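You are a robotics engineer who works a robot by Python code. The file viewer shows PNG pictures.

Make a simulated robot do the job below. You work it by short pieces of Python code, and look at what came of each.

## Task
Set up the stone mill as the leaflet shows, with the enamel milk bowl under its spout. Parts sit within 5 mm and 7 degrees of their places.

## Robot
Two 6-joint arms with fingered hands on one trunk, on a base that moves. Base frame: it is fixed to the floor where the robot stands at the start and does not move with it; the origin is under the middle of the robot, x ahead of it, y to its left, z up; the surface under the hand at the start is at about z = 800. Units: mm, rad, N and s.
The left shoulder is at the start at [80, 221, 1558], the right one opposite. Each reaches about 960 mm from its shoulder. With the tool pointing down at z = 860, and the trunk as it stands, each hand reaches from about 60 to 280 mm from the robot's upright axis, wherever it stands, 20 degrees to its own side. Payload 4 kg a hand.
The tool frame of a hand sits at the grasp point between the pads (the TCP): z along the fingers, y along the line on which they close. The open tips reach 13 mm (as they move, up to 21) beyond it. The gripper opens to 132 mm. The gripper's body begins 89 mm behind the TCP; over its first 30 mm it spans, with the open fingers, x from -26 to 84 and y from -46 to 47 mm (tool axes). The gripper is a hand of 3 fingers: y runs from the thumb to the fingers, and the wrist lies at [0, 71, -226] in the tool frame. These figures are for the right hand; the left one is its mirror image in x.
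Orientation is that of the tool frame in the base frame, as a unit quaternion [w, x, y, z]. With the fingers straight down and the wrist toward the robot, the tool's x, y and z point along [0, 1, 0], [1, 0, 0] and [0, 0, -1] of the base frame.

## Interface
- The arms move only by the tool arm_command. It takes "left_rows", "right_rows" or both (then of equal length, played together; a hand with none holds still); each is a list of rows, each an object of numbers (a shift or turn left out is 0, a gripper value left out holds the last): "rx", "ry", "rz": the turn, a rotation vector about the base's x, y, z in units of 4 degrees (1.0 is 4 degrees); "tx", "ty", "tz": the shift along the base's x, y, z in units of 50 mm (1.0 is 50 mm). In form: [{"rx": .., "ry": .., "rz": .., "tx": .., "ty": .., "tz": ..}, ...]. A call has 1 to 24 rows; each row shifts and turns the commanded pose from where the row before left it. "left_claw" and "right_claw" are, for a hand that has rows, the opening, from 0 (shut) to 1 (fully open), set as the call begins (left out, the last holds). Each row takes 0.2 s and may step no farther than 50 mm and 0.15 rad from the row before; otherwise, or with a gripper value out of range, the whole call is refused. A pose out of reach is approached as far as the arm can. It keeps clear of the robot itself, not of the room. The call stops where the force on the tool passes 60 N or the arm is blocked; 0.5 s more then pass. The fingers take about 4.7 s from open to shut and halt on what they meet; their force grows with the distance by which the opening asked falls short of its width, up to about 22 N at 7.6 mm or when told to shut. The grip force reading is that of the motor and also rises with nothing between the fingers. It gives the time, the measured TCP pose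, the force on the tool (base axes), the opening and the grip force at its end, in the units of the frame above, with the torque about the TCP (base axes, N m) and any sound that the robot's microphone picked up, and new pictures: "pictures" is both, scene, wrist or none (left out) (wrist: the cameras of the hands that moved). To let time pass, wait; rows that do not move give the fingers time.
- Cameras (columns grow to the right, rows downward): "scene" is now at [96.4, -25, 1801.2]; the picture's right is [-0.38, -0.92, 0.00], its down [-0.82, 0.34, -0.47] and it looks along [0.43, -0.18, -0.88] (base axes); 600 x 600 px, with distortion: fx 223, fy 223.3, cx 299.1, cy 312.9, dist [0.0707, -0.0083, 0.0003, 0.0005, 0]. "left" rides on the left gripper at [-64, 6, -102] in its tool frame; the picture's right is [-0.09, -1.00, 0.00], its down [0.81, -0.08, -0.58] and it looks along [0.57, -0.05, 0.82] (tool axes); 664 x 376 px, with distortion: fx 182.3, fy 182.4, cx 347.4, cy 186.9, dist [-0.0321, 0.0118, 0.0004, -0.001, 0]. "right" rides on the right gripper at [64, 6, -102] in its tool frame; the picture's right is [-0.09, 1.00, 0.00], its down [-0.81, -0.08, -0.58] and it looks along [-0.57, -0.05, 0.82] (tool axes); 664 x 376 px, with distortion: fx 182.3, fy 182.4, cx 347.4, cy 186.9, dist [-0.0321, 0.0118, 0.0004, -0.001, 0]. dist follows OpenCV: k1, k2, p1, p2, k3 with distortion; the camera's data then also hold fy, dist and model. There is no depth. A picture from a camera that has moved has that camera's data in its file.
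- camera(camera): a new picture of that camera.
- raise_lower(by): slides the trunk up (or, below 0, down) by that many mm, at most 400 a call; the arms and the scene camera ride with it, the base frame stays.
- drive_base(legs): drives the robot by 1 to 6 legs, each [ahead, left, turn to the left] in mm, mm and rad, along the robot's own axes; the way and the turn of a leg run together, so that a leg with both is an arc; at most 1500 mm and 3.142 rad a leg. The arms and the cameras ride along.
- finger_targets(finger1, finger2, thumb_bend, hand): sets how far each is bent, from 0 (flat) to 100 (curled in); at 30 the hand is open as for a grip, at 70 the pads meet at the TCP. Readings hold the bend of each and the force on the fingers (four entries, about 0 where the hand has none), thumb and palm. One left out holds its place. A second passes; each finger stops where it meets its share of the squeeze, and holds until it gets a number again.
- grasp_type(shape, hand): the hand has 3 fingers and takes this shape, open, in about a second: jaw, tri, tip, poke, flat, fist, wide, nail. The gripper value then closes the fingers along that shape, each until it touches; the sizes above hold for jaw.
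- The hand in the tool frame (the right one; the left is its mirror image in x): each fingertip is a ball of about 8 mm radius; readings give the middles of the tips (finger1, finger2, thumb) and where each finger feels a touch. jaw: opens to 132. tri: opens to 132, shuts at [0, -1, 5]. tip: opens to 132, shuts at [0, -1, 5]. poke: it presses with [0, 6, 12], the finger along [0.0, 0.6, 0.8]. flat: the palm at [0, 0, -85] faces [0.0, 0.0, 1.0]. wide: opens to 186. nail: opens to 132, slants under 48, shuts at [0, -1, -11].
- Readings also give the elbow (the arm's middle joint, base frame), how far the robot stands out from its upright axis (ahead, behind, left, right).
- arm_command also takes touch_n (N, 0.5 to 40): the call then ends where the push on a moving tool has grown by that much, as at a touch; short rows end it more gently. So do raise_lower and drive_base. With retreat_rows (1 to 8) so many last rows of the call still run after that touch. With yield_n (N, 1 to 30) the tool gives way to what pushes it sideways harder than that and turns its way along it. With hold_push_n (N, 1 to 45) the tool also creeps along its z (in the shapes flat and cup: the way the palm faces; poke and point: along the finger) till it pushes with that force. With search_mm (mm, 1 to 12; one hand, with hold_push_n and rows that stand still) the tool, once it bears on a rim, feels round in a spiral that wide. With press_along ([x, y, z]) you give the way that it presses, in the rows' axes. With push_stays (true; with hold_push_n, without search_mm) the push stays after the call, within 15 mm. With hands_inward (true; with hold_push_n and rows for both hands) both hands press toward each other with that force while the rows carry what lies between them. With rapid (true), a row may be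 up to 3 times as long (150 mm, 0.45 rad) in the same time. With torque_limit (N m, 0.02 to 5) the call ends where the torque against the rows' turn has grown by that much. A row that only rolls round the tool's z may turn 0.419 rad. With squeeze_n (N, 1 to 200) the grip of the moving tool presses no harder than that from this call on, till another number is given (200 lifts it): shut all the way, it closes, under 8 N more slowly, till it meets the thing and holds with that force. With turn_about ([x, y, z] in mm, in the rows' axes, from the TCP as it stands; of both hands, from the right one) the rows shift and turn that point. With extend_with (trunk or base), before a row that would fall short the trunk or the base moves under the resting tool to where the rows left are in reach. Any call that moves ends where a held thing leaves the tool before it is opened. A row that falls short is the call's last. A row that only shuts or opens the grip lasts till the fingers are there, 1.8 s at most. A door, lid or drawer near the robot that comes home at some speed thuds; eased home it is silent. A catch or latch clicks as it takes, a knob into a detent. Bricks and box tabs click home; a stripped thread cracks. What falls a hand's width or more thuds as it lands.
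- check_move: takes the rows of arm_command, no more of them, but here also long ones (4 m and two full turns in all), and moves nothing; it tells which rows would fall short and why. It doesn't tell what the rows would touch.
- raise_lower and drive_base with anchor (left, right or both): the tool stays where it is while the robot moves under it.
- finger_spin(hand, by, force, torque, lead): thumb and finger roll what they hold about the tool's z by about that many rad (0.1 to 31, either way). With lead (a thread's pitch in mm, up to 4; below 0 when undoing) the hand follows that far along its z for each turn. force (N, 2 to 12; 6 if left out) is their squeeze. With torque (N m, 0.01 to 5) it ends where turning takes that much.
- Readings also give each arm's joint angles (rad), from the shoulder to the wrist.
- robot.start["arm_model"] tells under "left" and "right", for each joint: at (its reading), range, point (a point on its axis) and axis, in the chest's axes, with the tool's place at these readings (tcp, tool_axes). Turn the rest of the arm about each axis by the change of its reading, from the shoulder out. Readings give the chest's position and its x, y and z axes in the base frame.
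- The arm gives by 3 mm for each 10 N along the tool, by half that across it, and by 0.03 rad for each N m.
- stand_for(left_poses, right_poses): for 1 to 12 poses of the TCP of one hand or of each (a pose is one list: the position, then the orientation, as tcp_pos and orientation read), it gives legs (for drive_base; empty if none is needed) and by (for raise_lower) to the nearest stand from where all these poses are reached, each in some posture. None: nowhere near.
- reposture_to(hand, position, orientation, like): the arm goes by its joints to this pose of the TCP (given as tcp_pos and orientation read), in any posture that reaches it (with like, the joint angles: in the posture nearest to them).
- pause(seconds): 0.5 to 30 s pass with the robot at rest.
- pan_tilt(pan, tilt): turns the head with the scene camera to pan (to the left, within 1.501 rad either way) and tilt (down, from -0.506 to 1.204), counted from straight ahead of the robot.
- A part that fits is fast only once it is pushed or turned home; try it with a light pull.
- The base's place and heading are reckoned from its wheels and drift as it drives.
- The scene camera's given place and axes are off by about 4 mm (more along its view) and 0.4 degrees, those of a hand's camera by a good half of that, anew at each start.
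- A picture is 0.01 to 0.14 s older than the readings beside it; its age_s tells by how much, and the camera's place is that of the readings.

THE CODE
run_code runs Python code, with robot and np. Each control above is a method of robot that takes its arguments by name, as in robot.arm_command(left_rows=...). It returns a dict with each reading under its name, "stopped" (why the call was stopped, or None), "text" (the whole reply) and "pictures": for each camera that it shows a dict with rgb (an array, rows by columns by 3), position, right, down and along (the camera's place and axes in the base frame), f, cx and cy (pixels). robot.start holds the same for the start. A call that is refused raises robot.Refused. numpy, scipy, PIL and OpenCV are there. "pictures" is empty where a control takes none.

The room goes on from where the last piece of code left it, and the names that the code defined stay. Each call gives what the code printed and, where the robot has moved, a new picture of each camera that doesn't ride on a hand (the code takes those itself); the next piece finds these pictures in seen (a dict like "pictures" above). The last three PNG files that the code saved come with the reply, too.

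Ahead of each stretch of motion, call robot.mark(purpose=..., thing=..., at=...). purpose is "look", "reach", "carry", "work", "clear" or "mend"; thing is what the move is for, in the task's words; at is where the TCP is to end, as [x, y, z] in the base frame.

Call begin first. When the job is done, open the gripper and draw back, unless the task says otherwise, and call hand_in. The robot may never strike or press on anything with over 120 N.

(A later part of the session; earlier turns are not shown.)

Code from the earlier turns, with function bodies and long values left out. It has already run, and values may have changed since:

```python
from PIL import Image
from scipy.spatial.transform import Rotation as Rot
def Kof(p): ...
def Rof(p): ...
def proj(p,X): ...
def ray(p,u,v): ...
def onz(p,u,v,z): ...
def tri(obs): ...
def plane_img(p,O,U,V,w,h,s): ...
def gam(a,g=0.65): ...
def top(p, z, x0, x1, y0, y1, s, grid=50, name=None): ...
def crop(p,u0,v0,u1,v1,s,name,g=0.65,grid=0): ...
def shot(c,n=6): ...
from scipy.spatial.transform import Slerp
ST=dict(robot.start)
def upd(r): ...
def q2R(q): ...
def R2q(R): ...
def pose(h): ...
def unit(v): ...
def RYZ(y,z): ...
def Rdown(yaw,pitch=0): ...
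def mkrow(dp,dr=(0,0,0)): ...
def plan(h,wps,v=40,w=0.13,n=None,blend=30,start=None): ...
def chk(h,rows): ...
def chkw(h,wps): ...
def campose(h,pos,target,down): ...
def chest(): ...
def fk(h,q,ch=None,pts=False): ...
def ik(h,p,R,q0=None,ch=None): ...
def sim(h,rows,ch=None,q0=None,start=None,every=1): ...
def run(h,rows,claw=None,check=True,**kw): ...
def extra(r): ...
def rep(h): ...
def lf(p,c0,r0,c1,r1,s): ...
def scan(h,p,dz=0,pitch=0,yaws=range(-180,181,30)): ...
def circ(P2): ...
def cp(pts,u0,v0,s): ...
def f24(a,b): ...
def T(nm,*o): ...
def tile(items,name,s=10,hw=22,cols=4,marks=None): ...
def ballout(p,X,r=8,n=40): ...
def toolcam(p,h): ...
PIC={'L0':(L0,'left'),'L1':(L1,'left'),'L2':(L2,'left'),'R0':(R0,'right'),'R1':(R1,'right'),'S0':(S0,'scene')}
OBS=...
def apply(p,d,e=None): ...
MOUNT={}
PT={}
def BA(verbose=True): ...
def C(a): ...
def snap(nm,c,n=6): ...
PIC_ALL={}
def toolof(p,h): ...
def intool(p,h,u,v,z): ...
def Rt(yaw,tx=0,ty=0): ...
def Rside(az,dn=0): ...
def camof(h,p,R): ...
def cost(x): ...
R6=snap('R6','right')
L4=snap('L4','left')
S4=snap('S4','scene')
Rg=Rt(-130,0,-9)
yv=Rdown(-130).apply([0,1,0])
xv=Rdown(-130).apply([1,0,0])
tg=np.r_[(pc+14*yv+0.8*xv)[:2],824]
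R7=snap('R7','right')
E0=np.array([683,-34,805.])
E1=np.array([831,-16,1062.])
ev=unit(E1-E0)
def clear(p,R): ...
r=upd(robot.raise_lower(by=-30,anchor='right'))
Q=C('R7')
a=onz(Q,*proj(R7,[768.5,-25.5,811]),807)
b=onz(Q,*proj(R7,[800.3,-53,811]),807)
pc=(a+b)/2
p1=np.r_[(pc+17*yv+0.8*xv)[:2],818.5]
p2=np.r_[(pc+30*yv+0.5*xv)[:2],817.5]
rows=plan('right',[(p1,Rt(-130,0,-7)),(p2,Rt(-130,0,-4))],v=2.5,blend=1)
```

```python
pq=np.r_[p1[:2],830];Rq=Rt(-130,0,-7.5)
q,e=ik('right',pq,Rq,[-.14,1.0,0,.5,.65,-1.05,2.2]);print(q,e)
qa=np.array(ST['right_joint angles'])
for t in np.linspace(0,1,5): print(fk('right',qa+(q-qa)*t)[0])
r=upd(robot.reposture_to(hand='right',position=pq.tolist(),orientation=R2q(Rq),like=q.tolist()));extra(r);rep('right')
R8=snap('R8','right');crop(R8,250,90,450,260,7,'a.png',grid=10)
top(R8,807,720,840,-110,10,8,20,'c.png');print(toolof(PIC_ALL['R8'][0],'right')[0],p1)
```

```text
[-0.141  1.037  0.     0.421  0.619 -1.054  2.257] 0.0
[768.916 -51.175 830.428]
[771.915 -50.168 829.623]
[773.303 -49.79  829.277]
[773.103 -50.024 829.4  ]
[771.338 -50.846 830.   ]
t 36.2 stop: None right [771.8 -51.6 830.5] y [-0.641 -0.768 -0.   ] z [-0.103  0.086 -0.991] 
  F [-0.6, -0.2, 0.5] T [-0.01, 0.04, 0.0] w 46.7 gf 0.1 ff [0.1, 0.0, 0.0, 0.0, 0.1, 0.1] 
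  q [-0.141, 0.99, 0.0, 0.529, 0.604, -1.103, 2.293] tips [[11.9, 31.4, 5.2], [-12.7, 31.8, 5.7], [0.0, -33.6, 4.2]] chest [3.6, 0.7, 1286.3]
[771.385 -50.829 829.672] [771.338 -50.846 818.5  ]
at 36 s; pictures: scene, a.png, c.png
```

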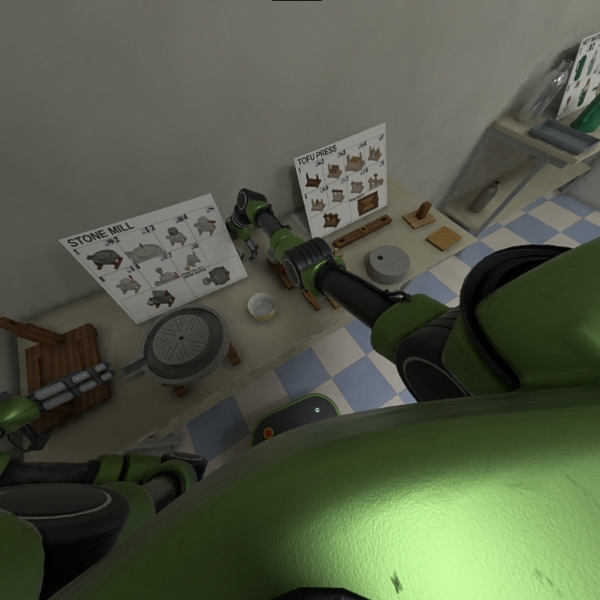

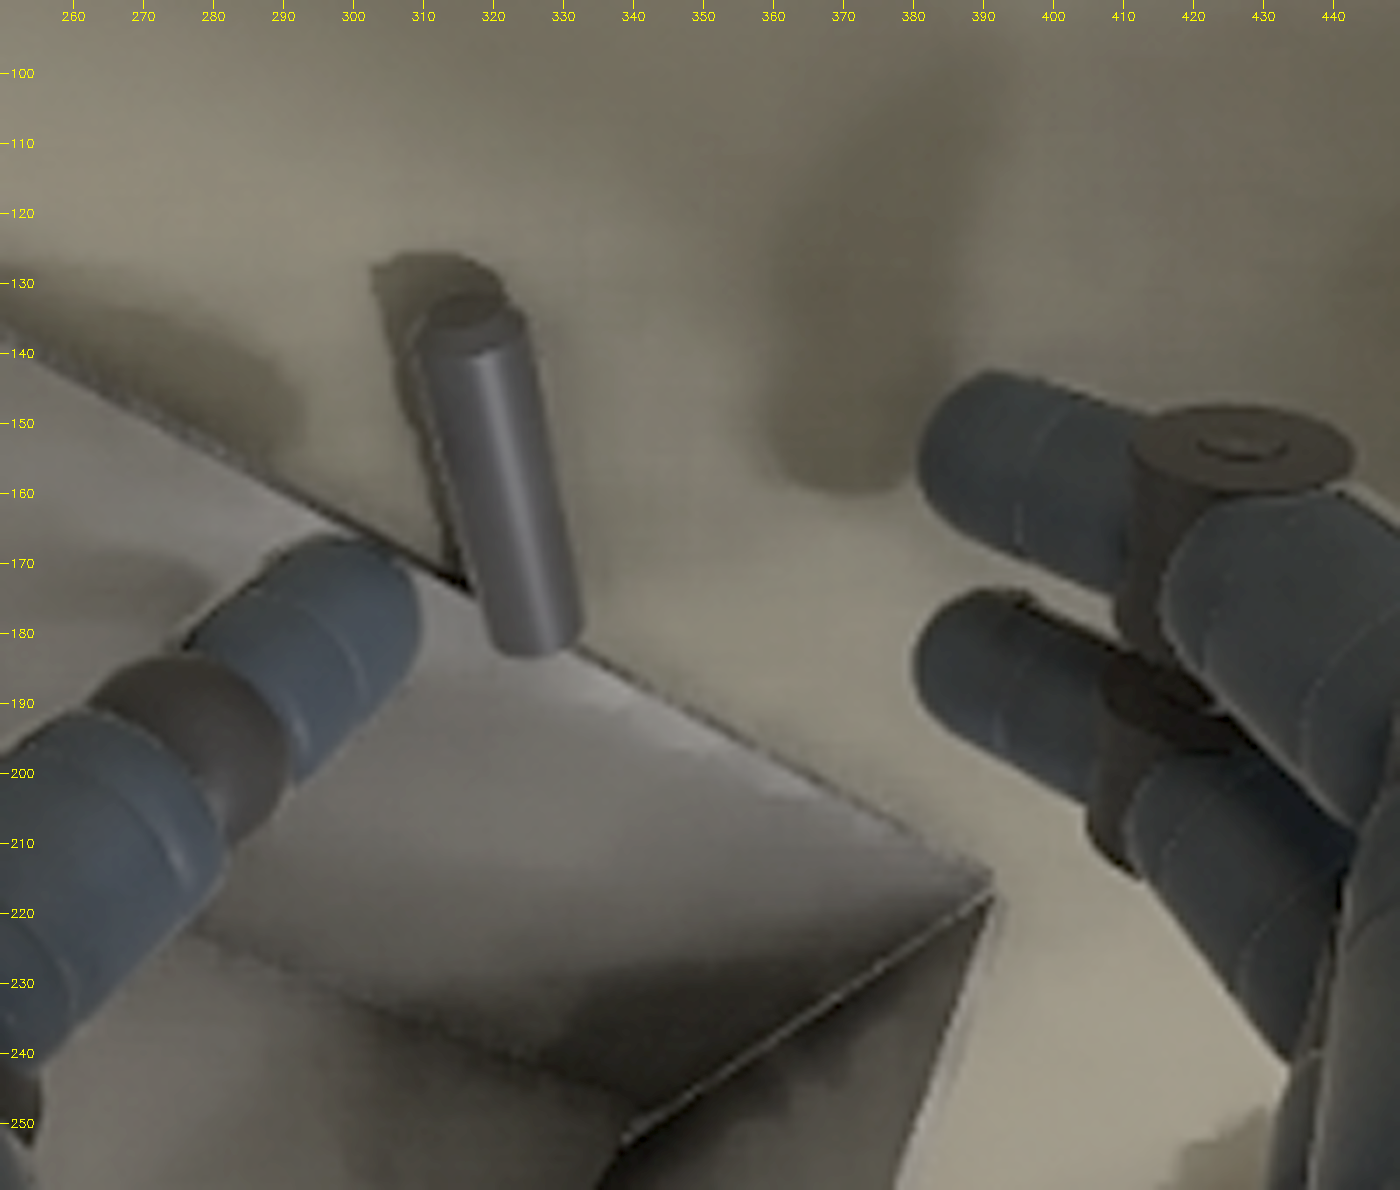

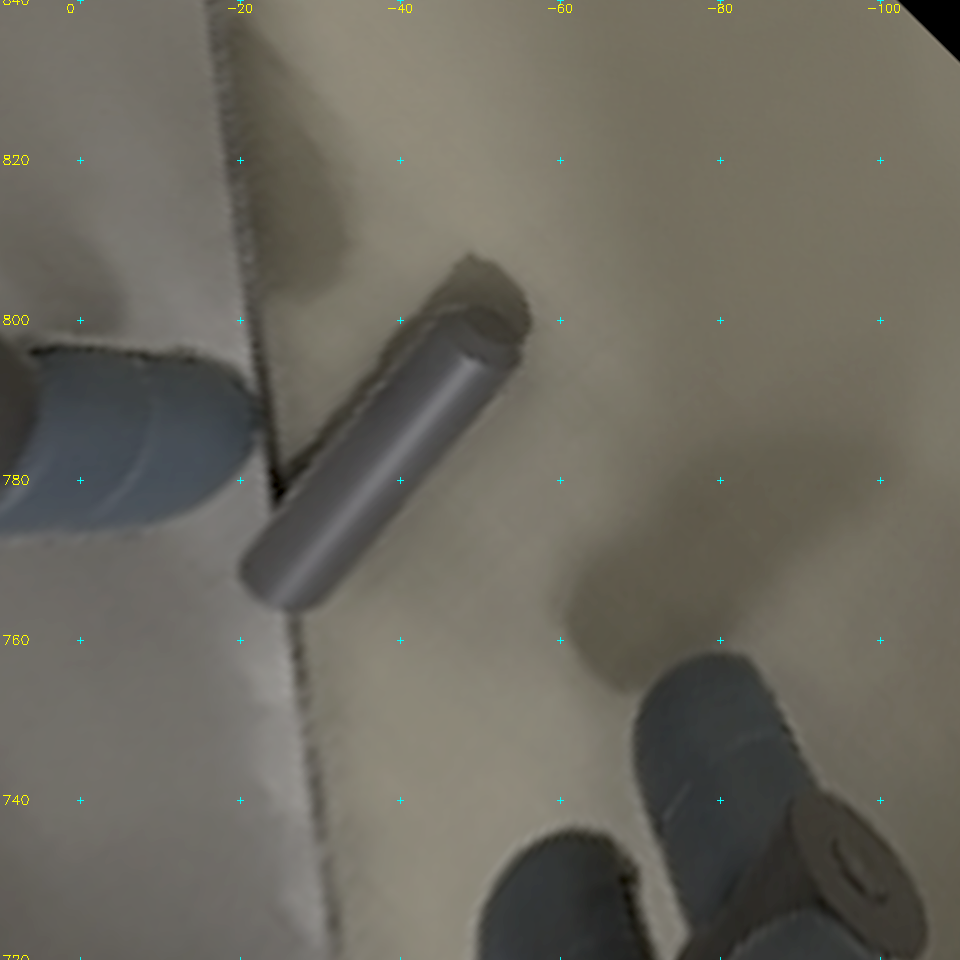

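```python
r=upd(robot.raise_lower(by=-12,touch_n=3));extra(r);rep('right')
if not ST['stopped']:
    p,R=pose('right')
    rows=plan('right',[(p+1.5*xv+2*yv,Rt(-130,0,-7)),(p+1.7*xv+13*yv+[0,0,-1],Rt(-130,0,-4))],v=2.5,blend=1)
    run('right',rows+[mkrow([0,0,0])]*2,claw=0.19)
R8=snap('R8','right');crop(R8,250,90,450,260,7,'a.png',grid=10);crop(R8,0,0,664,376,2.4,'b.png',grid=20)
top(R8,807,720,840,-110,10,8,20,'c.png');print(toolof(PIC_ALL['R8'][0],'right')[0])
```

```text
t 37.7 stop: None right [772.1 -49.2 818.5] y [-0.641 -0.768 -0.   ] z [-0.103  0.086 -0.991] 
  F [0.4, 0.2, 0.0] T [0.02, 0.0, 0.0] w 46.7 gf 0.0 ff [0.1, 0.0, 0.0, 0.0, 0.0, 0.0] 
  q [-0.141, 0.995, 0.0, 0.51, 0.607, -1.093, 2.285] tips [[11.9, 31.4, 5.2], [-12.7, 31.8, 5.7], [0.0, -33.6, 4.2]] chest [4.1, 1.2, 1276.3]
  >> left_mean force: [0.48, -0.13, 0.21]
  >> right_mean force: [-0.25, -0.58, 0.03]
t 39.5 stop: None right [763.7 -61.1 816.4] y [-0.645 -0.765 -0.001] z [-0.052  0.044 -0.998] 
  F [-0.1, 0.0, 0.6] T [0.01, -0.02, -0.02] w 26.3 gf 0.1 ff [0.0, 0.1, 0.1, 0.0, 0.0, 0.1] 
  q [-0.145, 0.866, 0.0, 0.764, 0.534, -1.154, 2.34] tips [[12.2, 21.3, 5.1], [-12.0, 21.3, 5.0], [-0.1, -21.0, 3.9]] chest [3.9, 1.1, 1276.3]
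[763.868 -60.721 817.006]
at 40 s; pictures: scene, a.png, b.png, c.png
```

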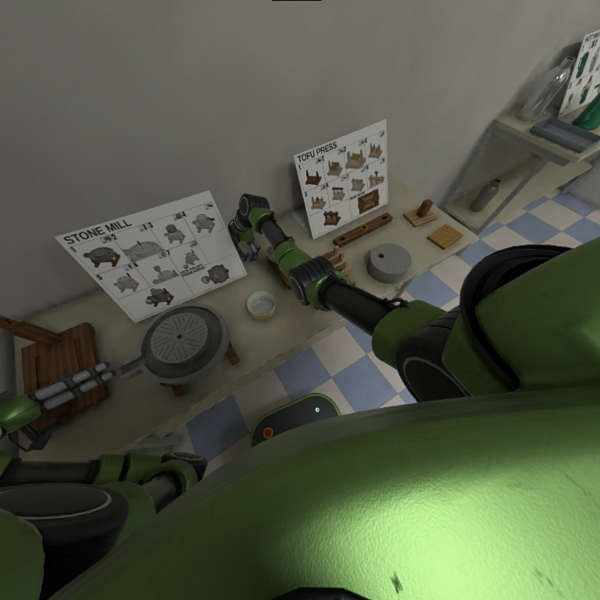

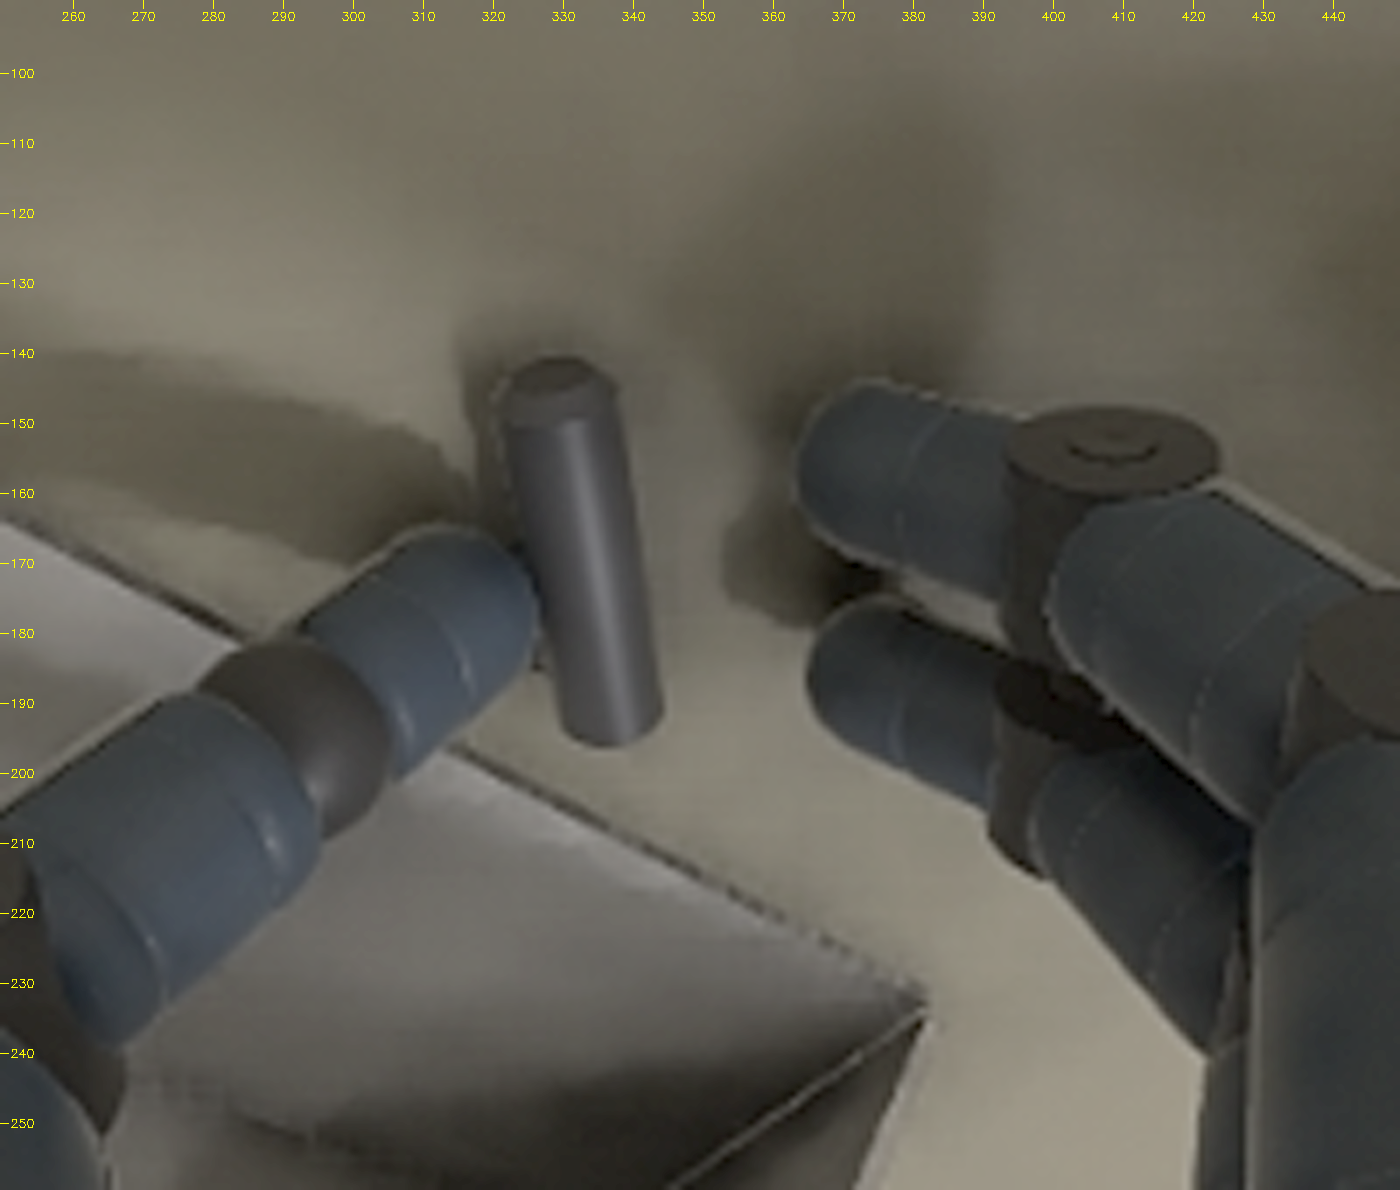

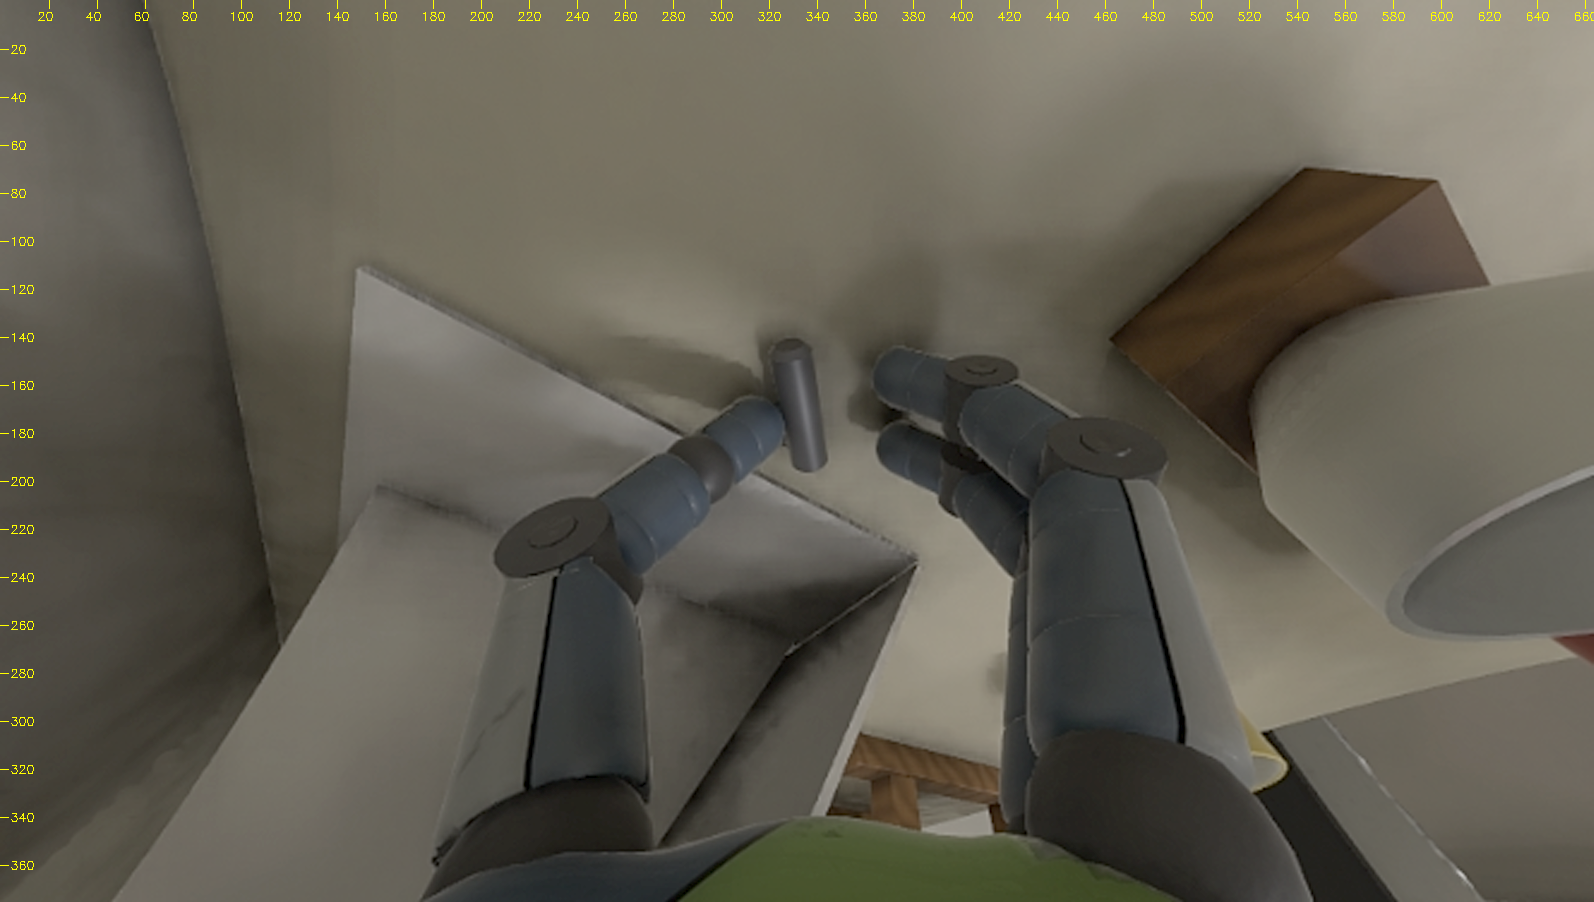

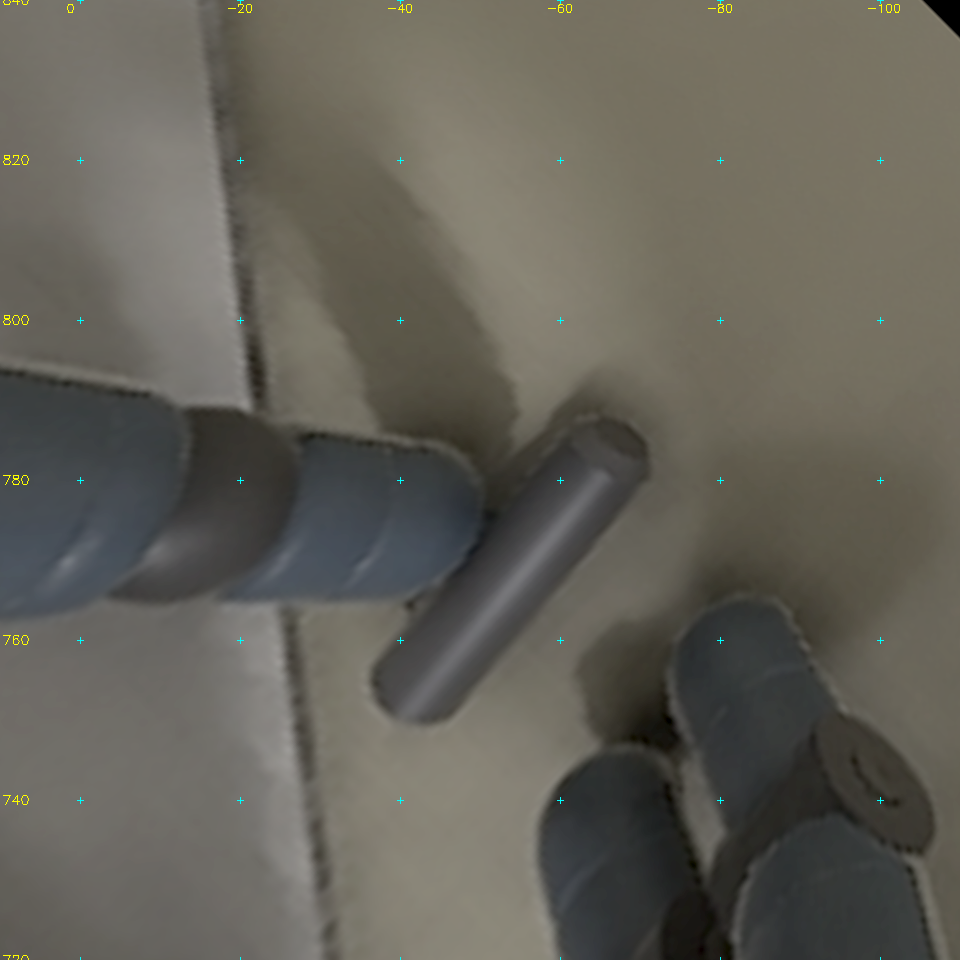

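```python
p,R=pose('right')
rows=plan('right',[(p+4.8*xv-7.3*yv+[0,0,-0.5],Rt(-130.5,0,-2)),(p+4.8*xv-7.3*yv+[0,0,-3.5],None)],v=2,blend=.5)
run('right',rows,touch_n=2)
R9=snap('R9','right');crop(R9,250,90,450,260,7,'a.png',grid=10);print(toolof(PIC_ALL['R9'][0],'right')[0])
def toolimg(p,h,z,name,x0=-50,x1=50,y0=-60,y1=60,s=9): return top(apply(toolcam(p,h),MOUNT[h]),z,x0,x1,y0,y1,s,10,name)
toolimg(R9,'right',7,'b.png');
```

```text
>> right_touch: [[15.7, 18.9, 13.6], -, -]
t 41.8 stop: None right [772.3 -59.2 815.3] y [-0.645 -0.765 -0.001] z [-0.027  0.025 -0.999] 
  F [-0.2, -0.6, 1.6] T [-0.05, 0.04, -0.02] w 26.3 gf 0.1 ff [1.8, 0.0, 0.1, 0.0, 0.1, 0.0] 
  q [-0.154, 0.888, 0.0, 0.716, 0.515, -1.11, 2.323] tips [[12.2, 20.3, 5.6], [-12.0, 21.3, 5.0], [-0.1, -21.0, 3.9]] chest [3.7, 1.2, 1276.3]
[773.187 -58.628 814.185]
at 42 s; pictures: scene, a.png, b.png
```

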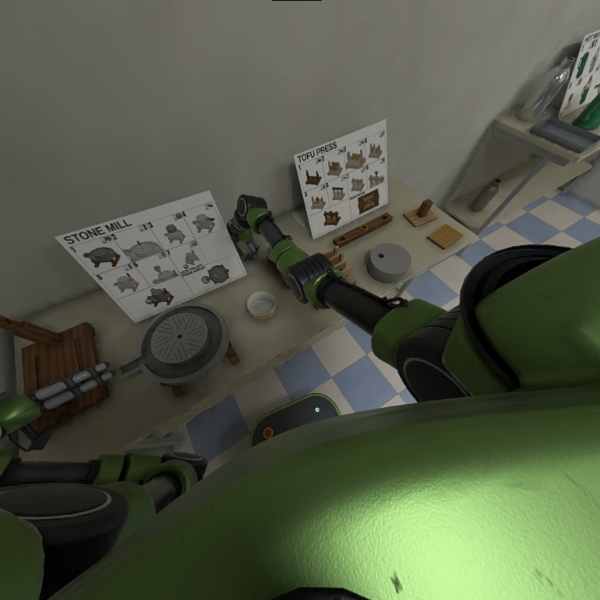

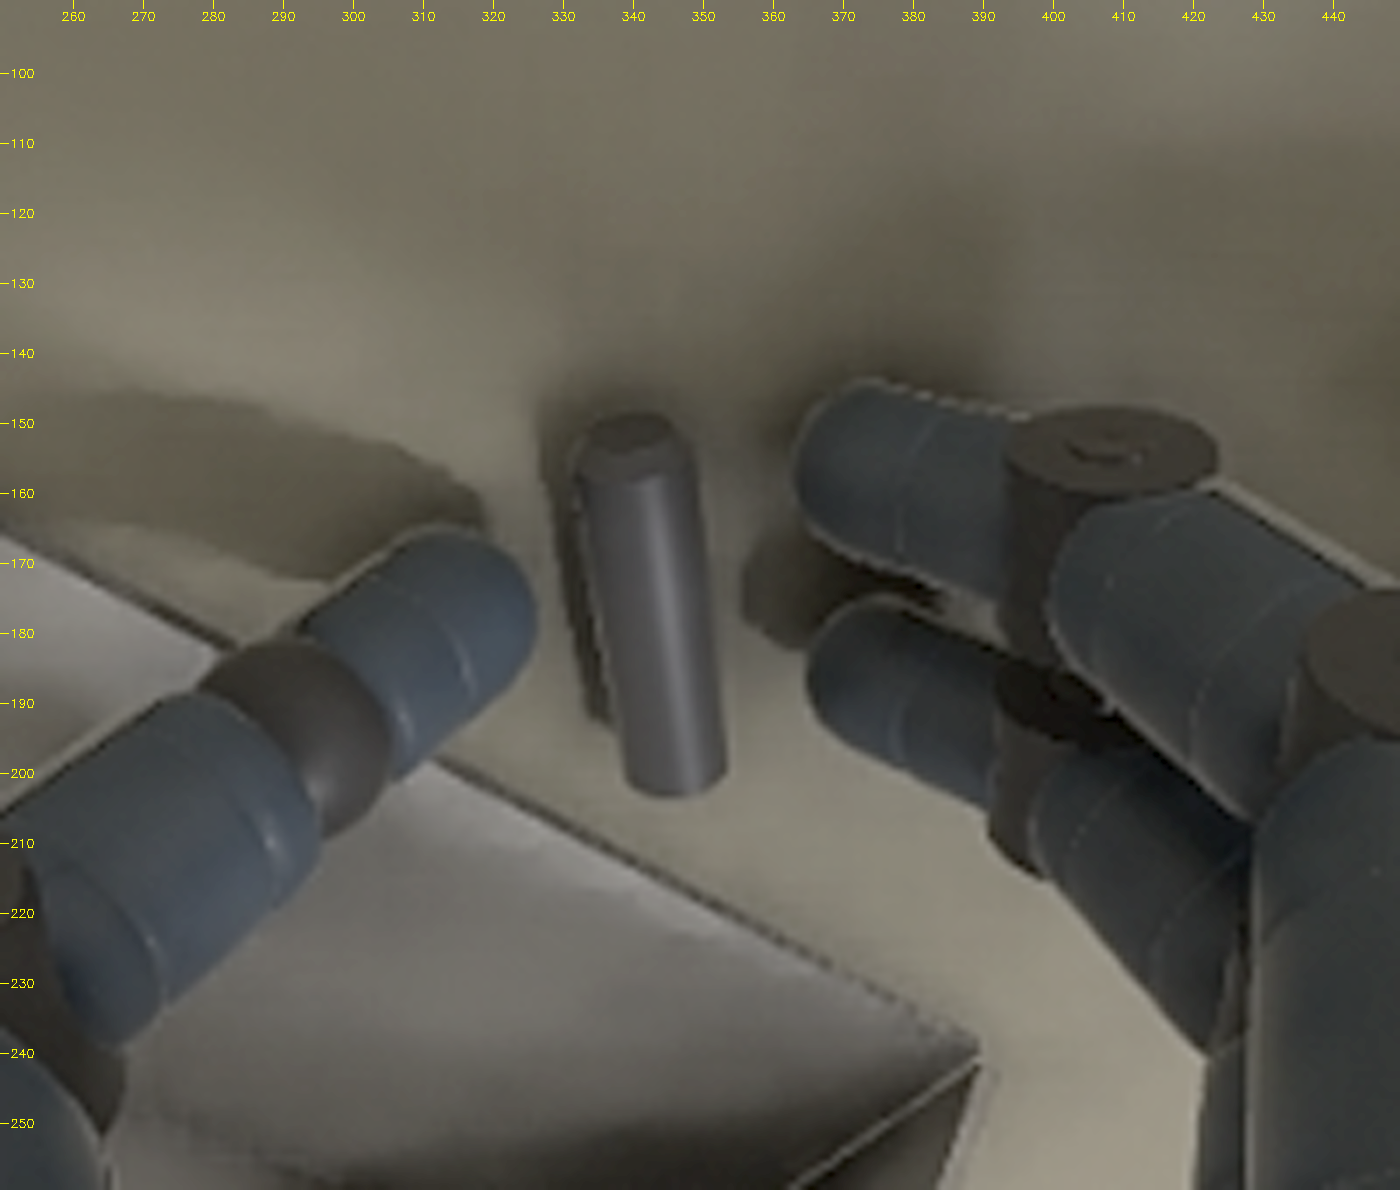

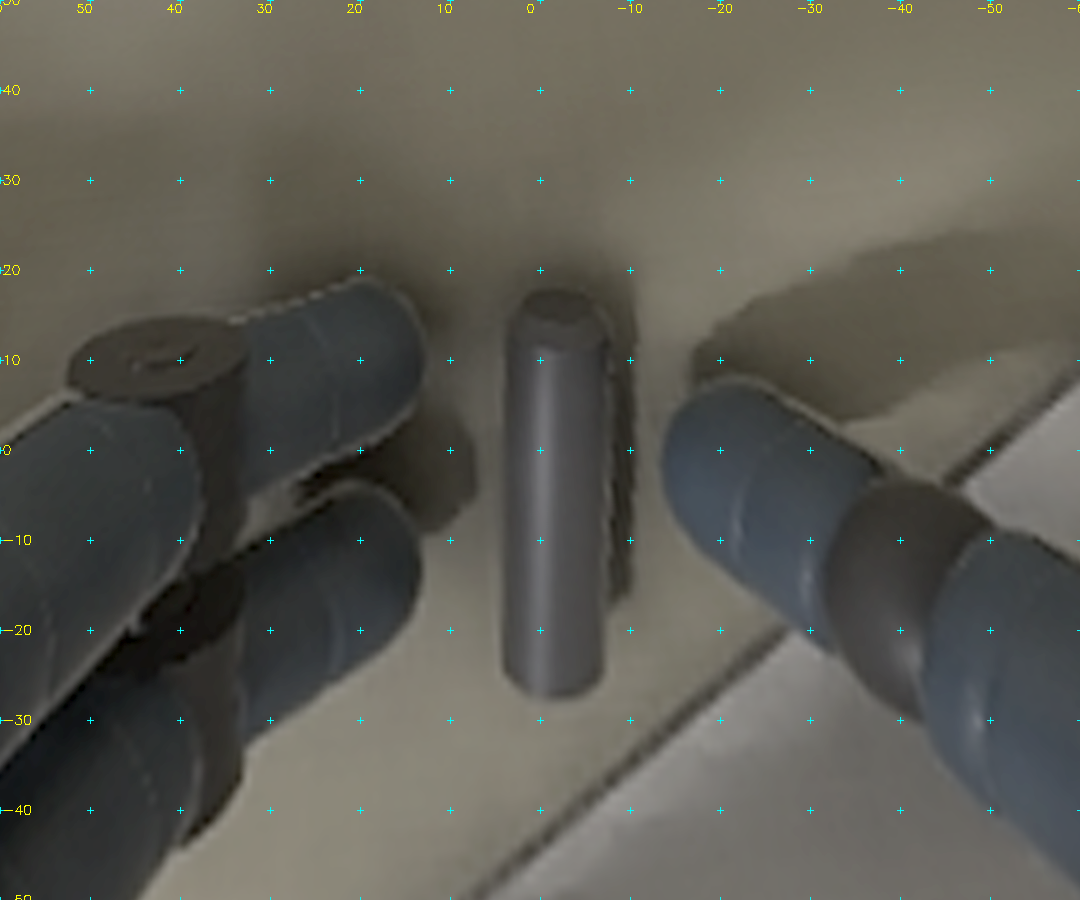

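```python
p,R=pose('right')
rows=plan('right',[(p+3.2*xv-1.0*yv+[0,0,-0.2],Rt(-130.5,0,-1))],n=3,blend=.5)
run('right',rows)
run('right',[mkrow([0,0,0])]*6,claw=0,squeeze_n=8)
R9=snap('R9','right');toolimg(R9,'right',6,'a.png')
if 4<ST['right_grip_width']<13:
    run('right',[mkrow([0,0,3]),mkrow([0,0,4]),mkrow([0,0,3])])
R10=snap('R10','right');toolimg(R10,'right',6,'b.png');
```

```text
>> right_touch: [[15.5, 19.2, 13.9], -, -]
t 42.9 stop: None right [776.1 -61.2 815. ] y [-0.654 -0.756  0.006] z [-0.012  0.002 -1.   ] 
  F [0.3, 0.6, 5.0] T [-0.07, 0.03, 0.0] w 25.7 gf 0.1 ff [4.0, 0.0, 0.1, 0.0, 0.1, 0.1] 
  q [-0.159, 0.892, 0.0, 0.709, 0.494, -1.089, 2.33] tips [[12.2, 20.3, 5.6], [-12.0, 21.3, 5.0], [-0.1, -21.0, 3.9]] chest [2.8, 0.6, 1277.1]
  >> left_mean force: [0.01, 0.08, 0.0]
  >> right_mean force: [-0.27, -0.29, 3.63]
  >> right_touch: [[10.7, 5.9, 8.1], [-10.9, 4.7, 8.2], [1.1, -7.8, 6.3]]
t 45.2 stop: None right [776.4 -60.8 814.5] y [-0.652 -0.758  0.003] z [-0.012  0.007 -1.   ] 
  F [-0.2, 0.5, 2.9] T [0.03, -0.03, 0.0] w 9.5 gf 4.8 ff [2.5, 2.3, 0.0, 0.0, 6.0, 0.0] 
  q [-0.159, 0.89, 0.0, 0.707, 0.496, -1.087, 2.328] tips [[12.3, 10.2, 4.8], [-12.3, 9.6, 5.2], [-0.4, -12.4, 3.0]] chest [3.2, 0.6, 1277.1]
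  >> right_touch: [[9.6, 4.5, 6.8], [-11.7, 3.9, 6.8], [0.4, -7.0, 5.6]]
t 46.2 stop: None right [775.5 -61.7 822.9] y [-0.652 -0.758  0.003] z [-0.012  0.007 -1.   ] 
  F [-0.1, 0.3, 0.0] T [0.01, 0.02, 0.0] w 9.3 gf 5.2 ff [1.8, 1.5, 0.0, 0.1, 3.4, 0.0] 
  q [-0.159, 0.885, 0.0, 0.745, 0.489, -1.115, 2.346] tips [[11.2, 11.3, 4.6], [-12.3, 9.6, 5.2], [-0.4, -12.4, 3.0]] chest [4.1, 1.2, 1276.4]
at 46 s; pictures: scene, a.png, b.png
```

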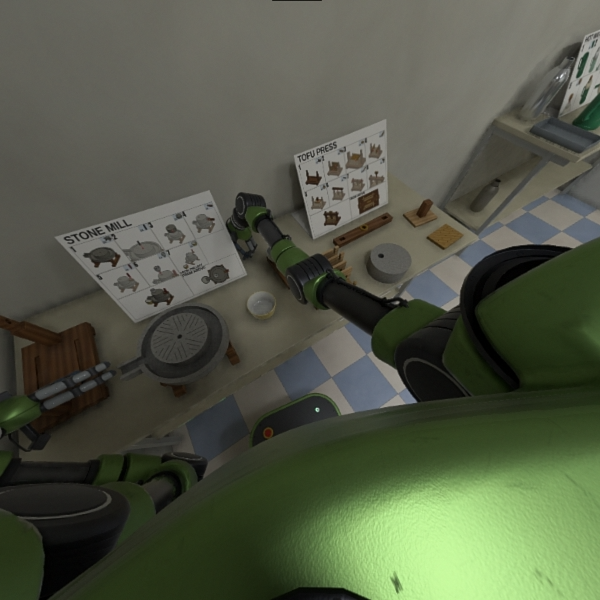

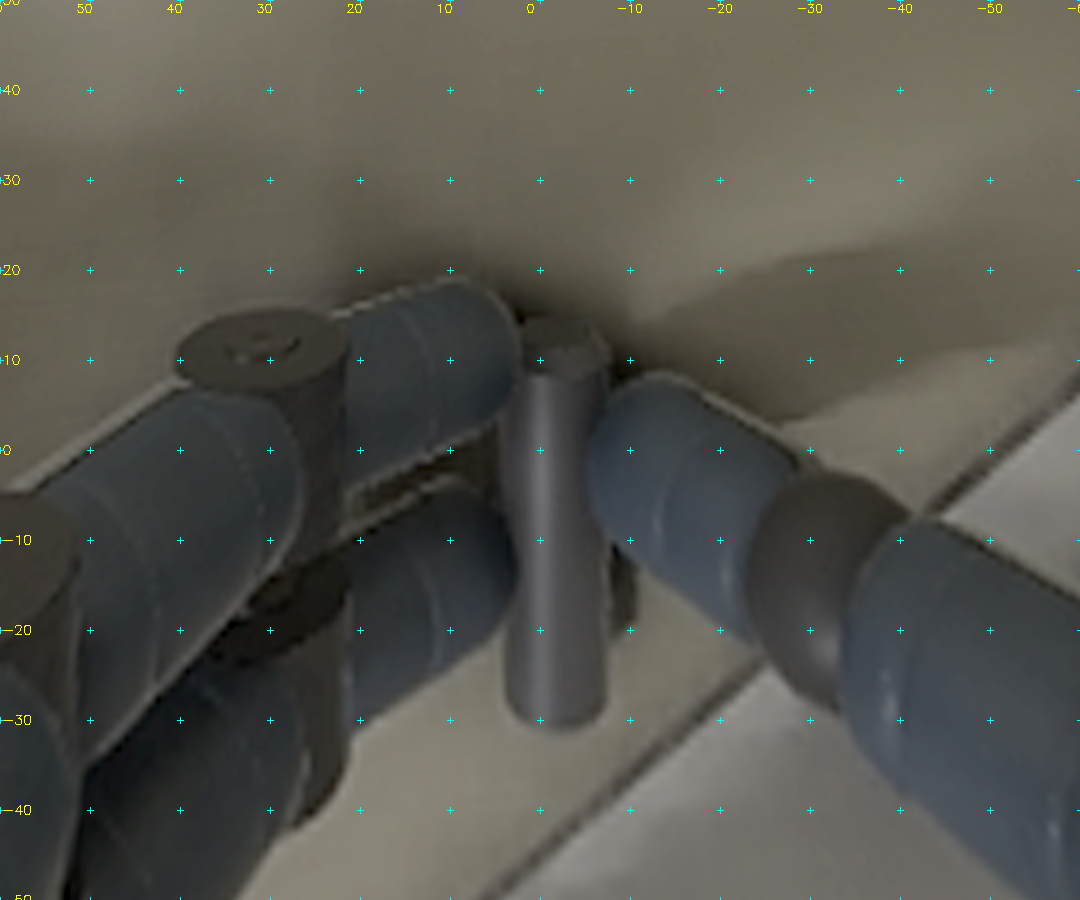

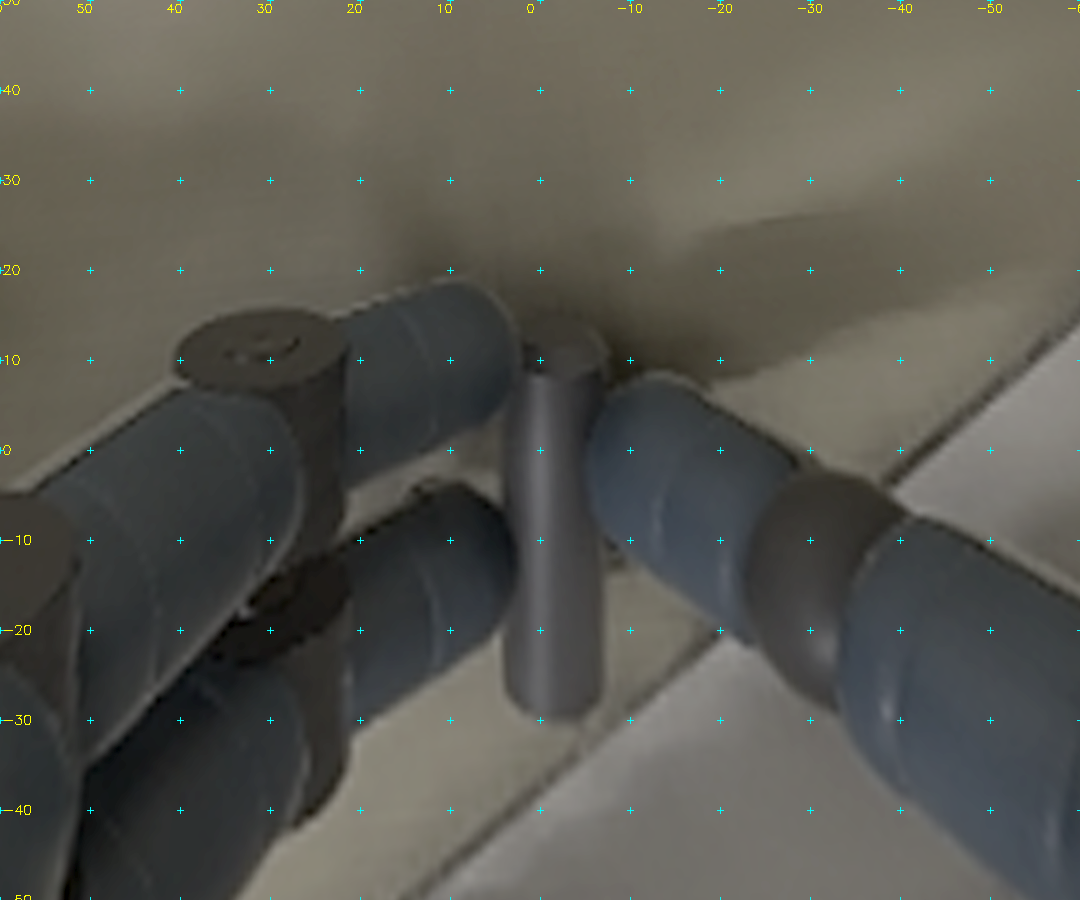

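```python
r=upd(robot.pause(seconds=3));extra(r);rep('right')
R11=snap('R11','right');a=toolimg(R10,'right',6,None,-40,30,-30,30,12);b=toolimg(R11,'right',6,None,-40,30,-30,30,12);Image.fromarray(np.hstack([a,b])).save('a.png')
```

```text
>> left_mean force: [0.07, 0.09, 0.05]
  >> right_mean force: [-0.03, 0.0, -0.37]
  >> right_touch: [[9.5, 4.5, 6.9], [-11.0, 3.9, 6.1], [0.2, -6.8, 6.0]]
t 49.2 stop: None right [775.6 -61.7 822.9] y [-0.652 -0.758  0.004] z [-0.014  0.007 -1.   ] 
  F [-0.9, -0.9, -1.0] T [-0.01, -0.02, 0.02] w 9.3 gf 5.3 ff [1.9, 1.4, 0.0, 0.1, 3.5, 0.0] 
  q [-0.159, 0.885, 0.0, 0.745, 0.489, -1.117, 2.346] tips [[11.2, 11.3, 4.6], [-12.3, 9.6, 5.2], [-0.4, -12.4, 3.0]] chest [4.2, 1.2, 1276.4]
at 49 s; pictures: scene, a.png
```

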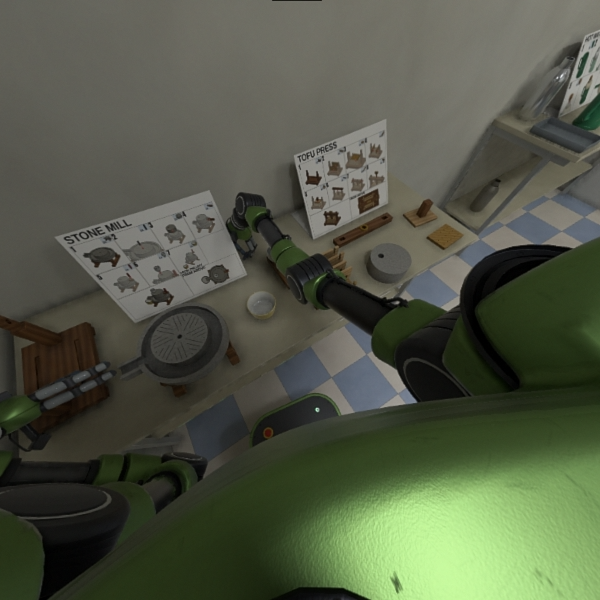

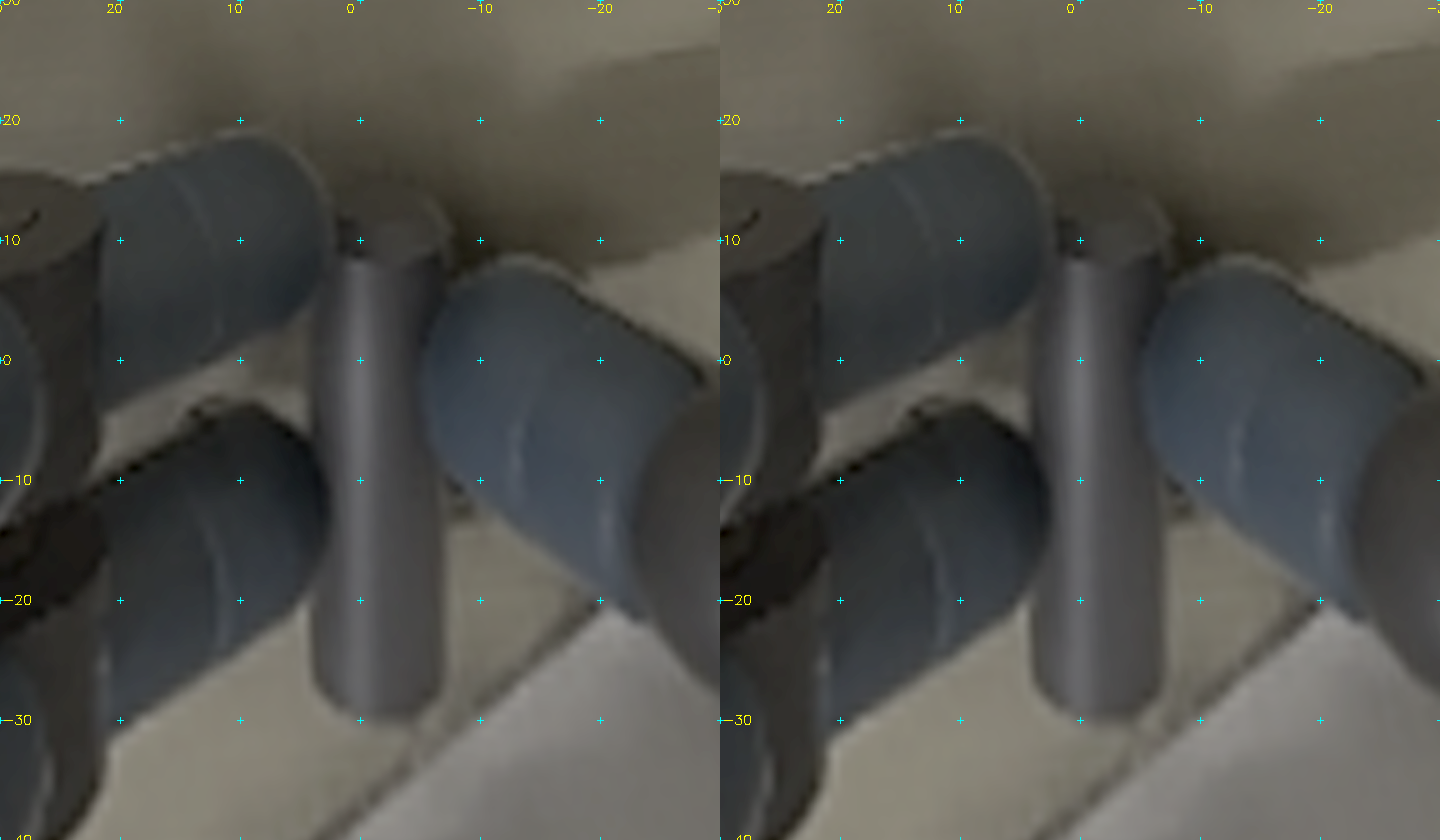

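```python
RI=Rside(55,2);pinT=np.array([-28,-1.5,9.0])
pI=PT['hole']+[0,0,14]-RI.apply(pinT)
p,R=pose('right');sl=Slerp([0,1],Rot.concatenate([R,RI]))
rows=plan('right',[([765,-85,850],None),([715,-88,915],sl(.08)),([600,-30,990],sl(.5)),([490,130,1000],sl(.9)),(pI,RI)],v=22,w=.085,blend=18)
print(len(rows),pI)
q=None;pp,RR=p,R
for i,r_ in enumerate(rows):
    pp=pp+50*np.array([r_['tx'],r_['ty'],r_['tz']]); RR=Rot.from_rotvec(np.radians(4*np.array([r_['rx'],r_['ry'],r_['rz']])))*RR
    q,e=ik('right',pp,RR,q);J=fk('right',q,None,True)
    if i%3==0 or i==len(rows)-1: print(i,pp.round(),q.round(2),e,J[3].round(),J[5].round(),'cam',(pp+RR.apply([84,6,-110])).round())
chkw('right',[([765,-85,850],None),([715,-88,915],sl(.08)),([600,-30,990],sl(.5)),([490,130,1000],sl(.9)),(pI,RI)])
```

```text
32 [438.406 195.361 976.97 ]
0 [773. -68. 831.] [-0.15  0.88  0.    0.76  0.49 -1.14  2.34] 0.0 [ 389. -174. 1069.] [ 730. -124. 1057.] cam [ 834. -129.  939.]
3 [742. -86. 880.] [-0.12  0.73  0.    1.18  0.49 -1.35  2.38] 0.0 [ 356. -186. 1023.] [ 688. -146. 1102.] cam [ 799. -145.  992.]
6 [705. -83. 921.] [-0.12  0.6   0.    1.52  0.55 -1.46  2.33] 0.0 [ 319. -191.  988.] [ 629. -153. 1134.] cam [ 753. -138. 1039.]
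9 [674. -67. 942.] [-0.13  0.46  0.    1.77  0.64 -1.45  2.18] 0.0 [ 277. -194.  957.] [ 569. -156. 1135.] cam [ 705. -119. 1066.]
12 [642. -51. 963.] [-0.13  0.33  0.    1.95  0.76 -1.42  2.01] 0.0 [ 236. -199.  935.] [ 517. -161. 1130.] cam [ 657. -103. 1090.]
15 [610. -35. 983.] [-0.13  0.22  0.    2.09  0.9  -1.39  1.8 ] 0.0 [ 197. -205.  919.] [ 473. -169. 1122.] cam [ 608.  -89. 1111.]
18 [579.   1. 992.] [-0.17  0.11  0.    2.16  1.02 -1.32  1.55] 0.0 [ 157. -206.  908.] [ 439. -157. 1100.] cam [ 560.  -57. 1116.]
21 [547.  47. 995.] [-0.25  0.02  0.    2.17  1.13 -1.24  1.27] 0.0 [ 124. -208.  903.] [ 415. -133. 1072.] cam [ 513.  -18. 1112.]
24 [515.  94. 998.] [-0.34 -0.03  0.    2.14  1.24 -1.21  0.97] 0.0 [ 105. -211.  901.] [ 399. -107. 1045.] cam [ 470.   19. 1106.]
27 [482. 140. 996.] [-0.44 -0.05  0.    2.09  1.32 -1.19  0.69] 0.0 [  96. -212.  900.] [ 389.  -76. 1020.] cam [ 429.   57. 1093.]
30 [444. 189. 979.] [-0.57 -0.07  0.    2.01  1.35 -1.13  0.47] 0.0 [  89. -214.  900.] [369. -35. 989.] cam [ 387.   99. 1068.]
31 [438. 195. 977.] [-0.58 -0.07  0.    2.    1.36 -1.12  0.44] 0.0 [  89. -214.  900.] [367. -30. 985.] cam [ 382.  104. 1065.]
every row is in reach
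right fingertips at the last pose, as now bent (base frame): [[451.0, 194.0, 989.0], [449.0, 194.0, 965.0], [429.0, 206.0, 977.0]]
at 49 s; pictures: scene
```

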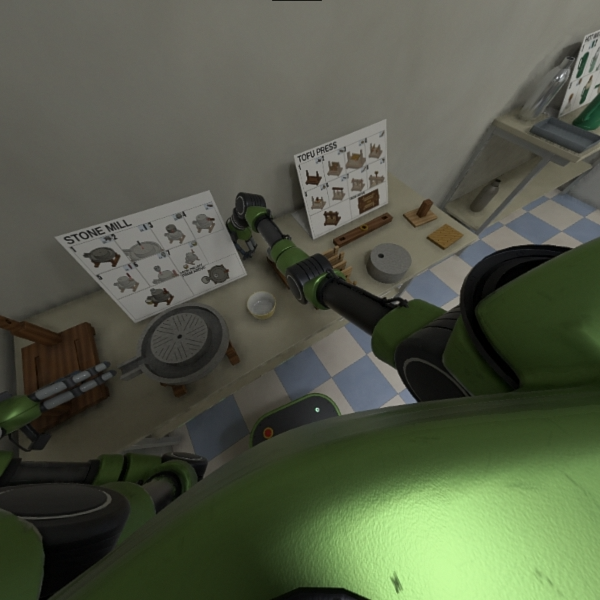

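```python
robot.mark(purpose='carry',thing='pivot pin of the stone mill',at=(pI-[0,0,19]).tolist())
rows=plan('right',[([765,-85,850],None),([715,-88,915],sl(.08)),([600,-30,990],sl(.5)),([490,130,1000],sl(.9)),(pI,RI)],v=22,w=.085,blend=18,n=24)
run('right',rows)
R12=snap('R12','right');crop(R12,270,110,430,260,8,'a.png',grid=10)
L5=snap('L5','left');u,v=proj(L5,PT['hole']).astype(int);crop(L5,u-55,v-40,u+35,v+45,13,'b.png',grid=10)
S5=snap('S5','scene');u,v=proj(S5,PT['hole']).astype(int);crop(S5,u-50,v-50,u+110,v+50,9,'c.png',grid=10)
print(proj(R12,PT['hole']),proj(L5,PT['hole']),proj(S5,PT['hole']))
```

```text
>> right_touch: [[10.5, 4.5, 6.7], [-11.5, 3.9, 7.1], [-0.3, -6.0, 6.3]]
t 55.1 stop: None right [437.3 196.8 976.8] y [ 0.82  -0.572 -0.003] z [ 0.571  0.82  -0.035] 
  F [0.1, -0.3, -1.2] T [-0.02, 0.04, -0.03] w 9.5 gf 5.0 ff [1.8, 1.6, 0.0, 0.1, 3.4, 0.1] 
  q [-0.59, -0.073, 0.0, 2.007, 1.354, -1.114, 0.443] tips [[11.2, 11.3, 4.6], [-12.3, 9.6, 5.2], [-0.4, -12.4, 3.0]] chest [1.6, 0.4, 1275.8]
[349.166 215.659] [272.162  96.362] [178.283 335.397]
at 55 s; pictures: scene, a.png, b.png, c.png
```

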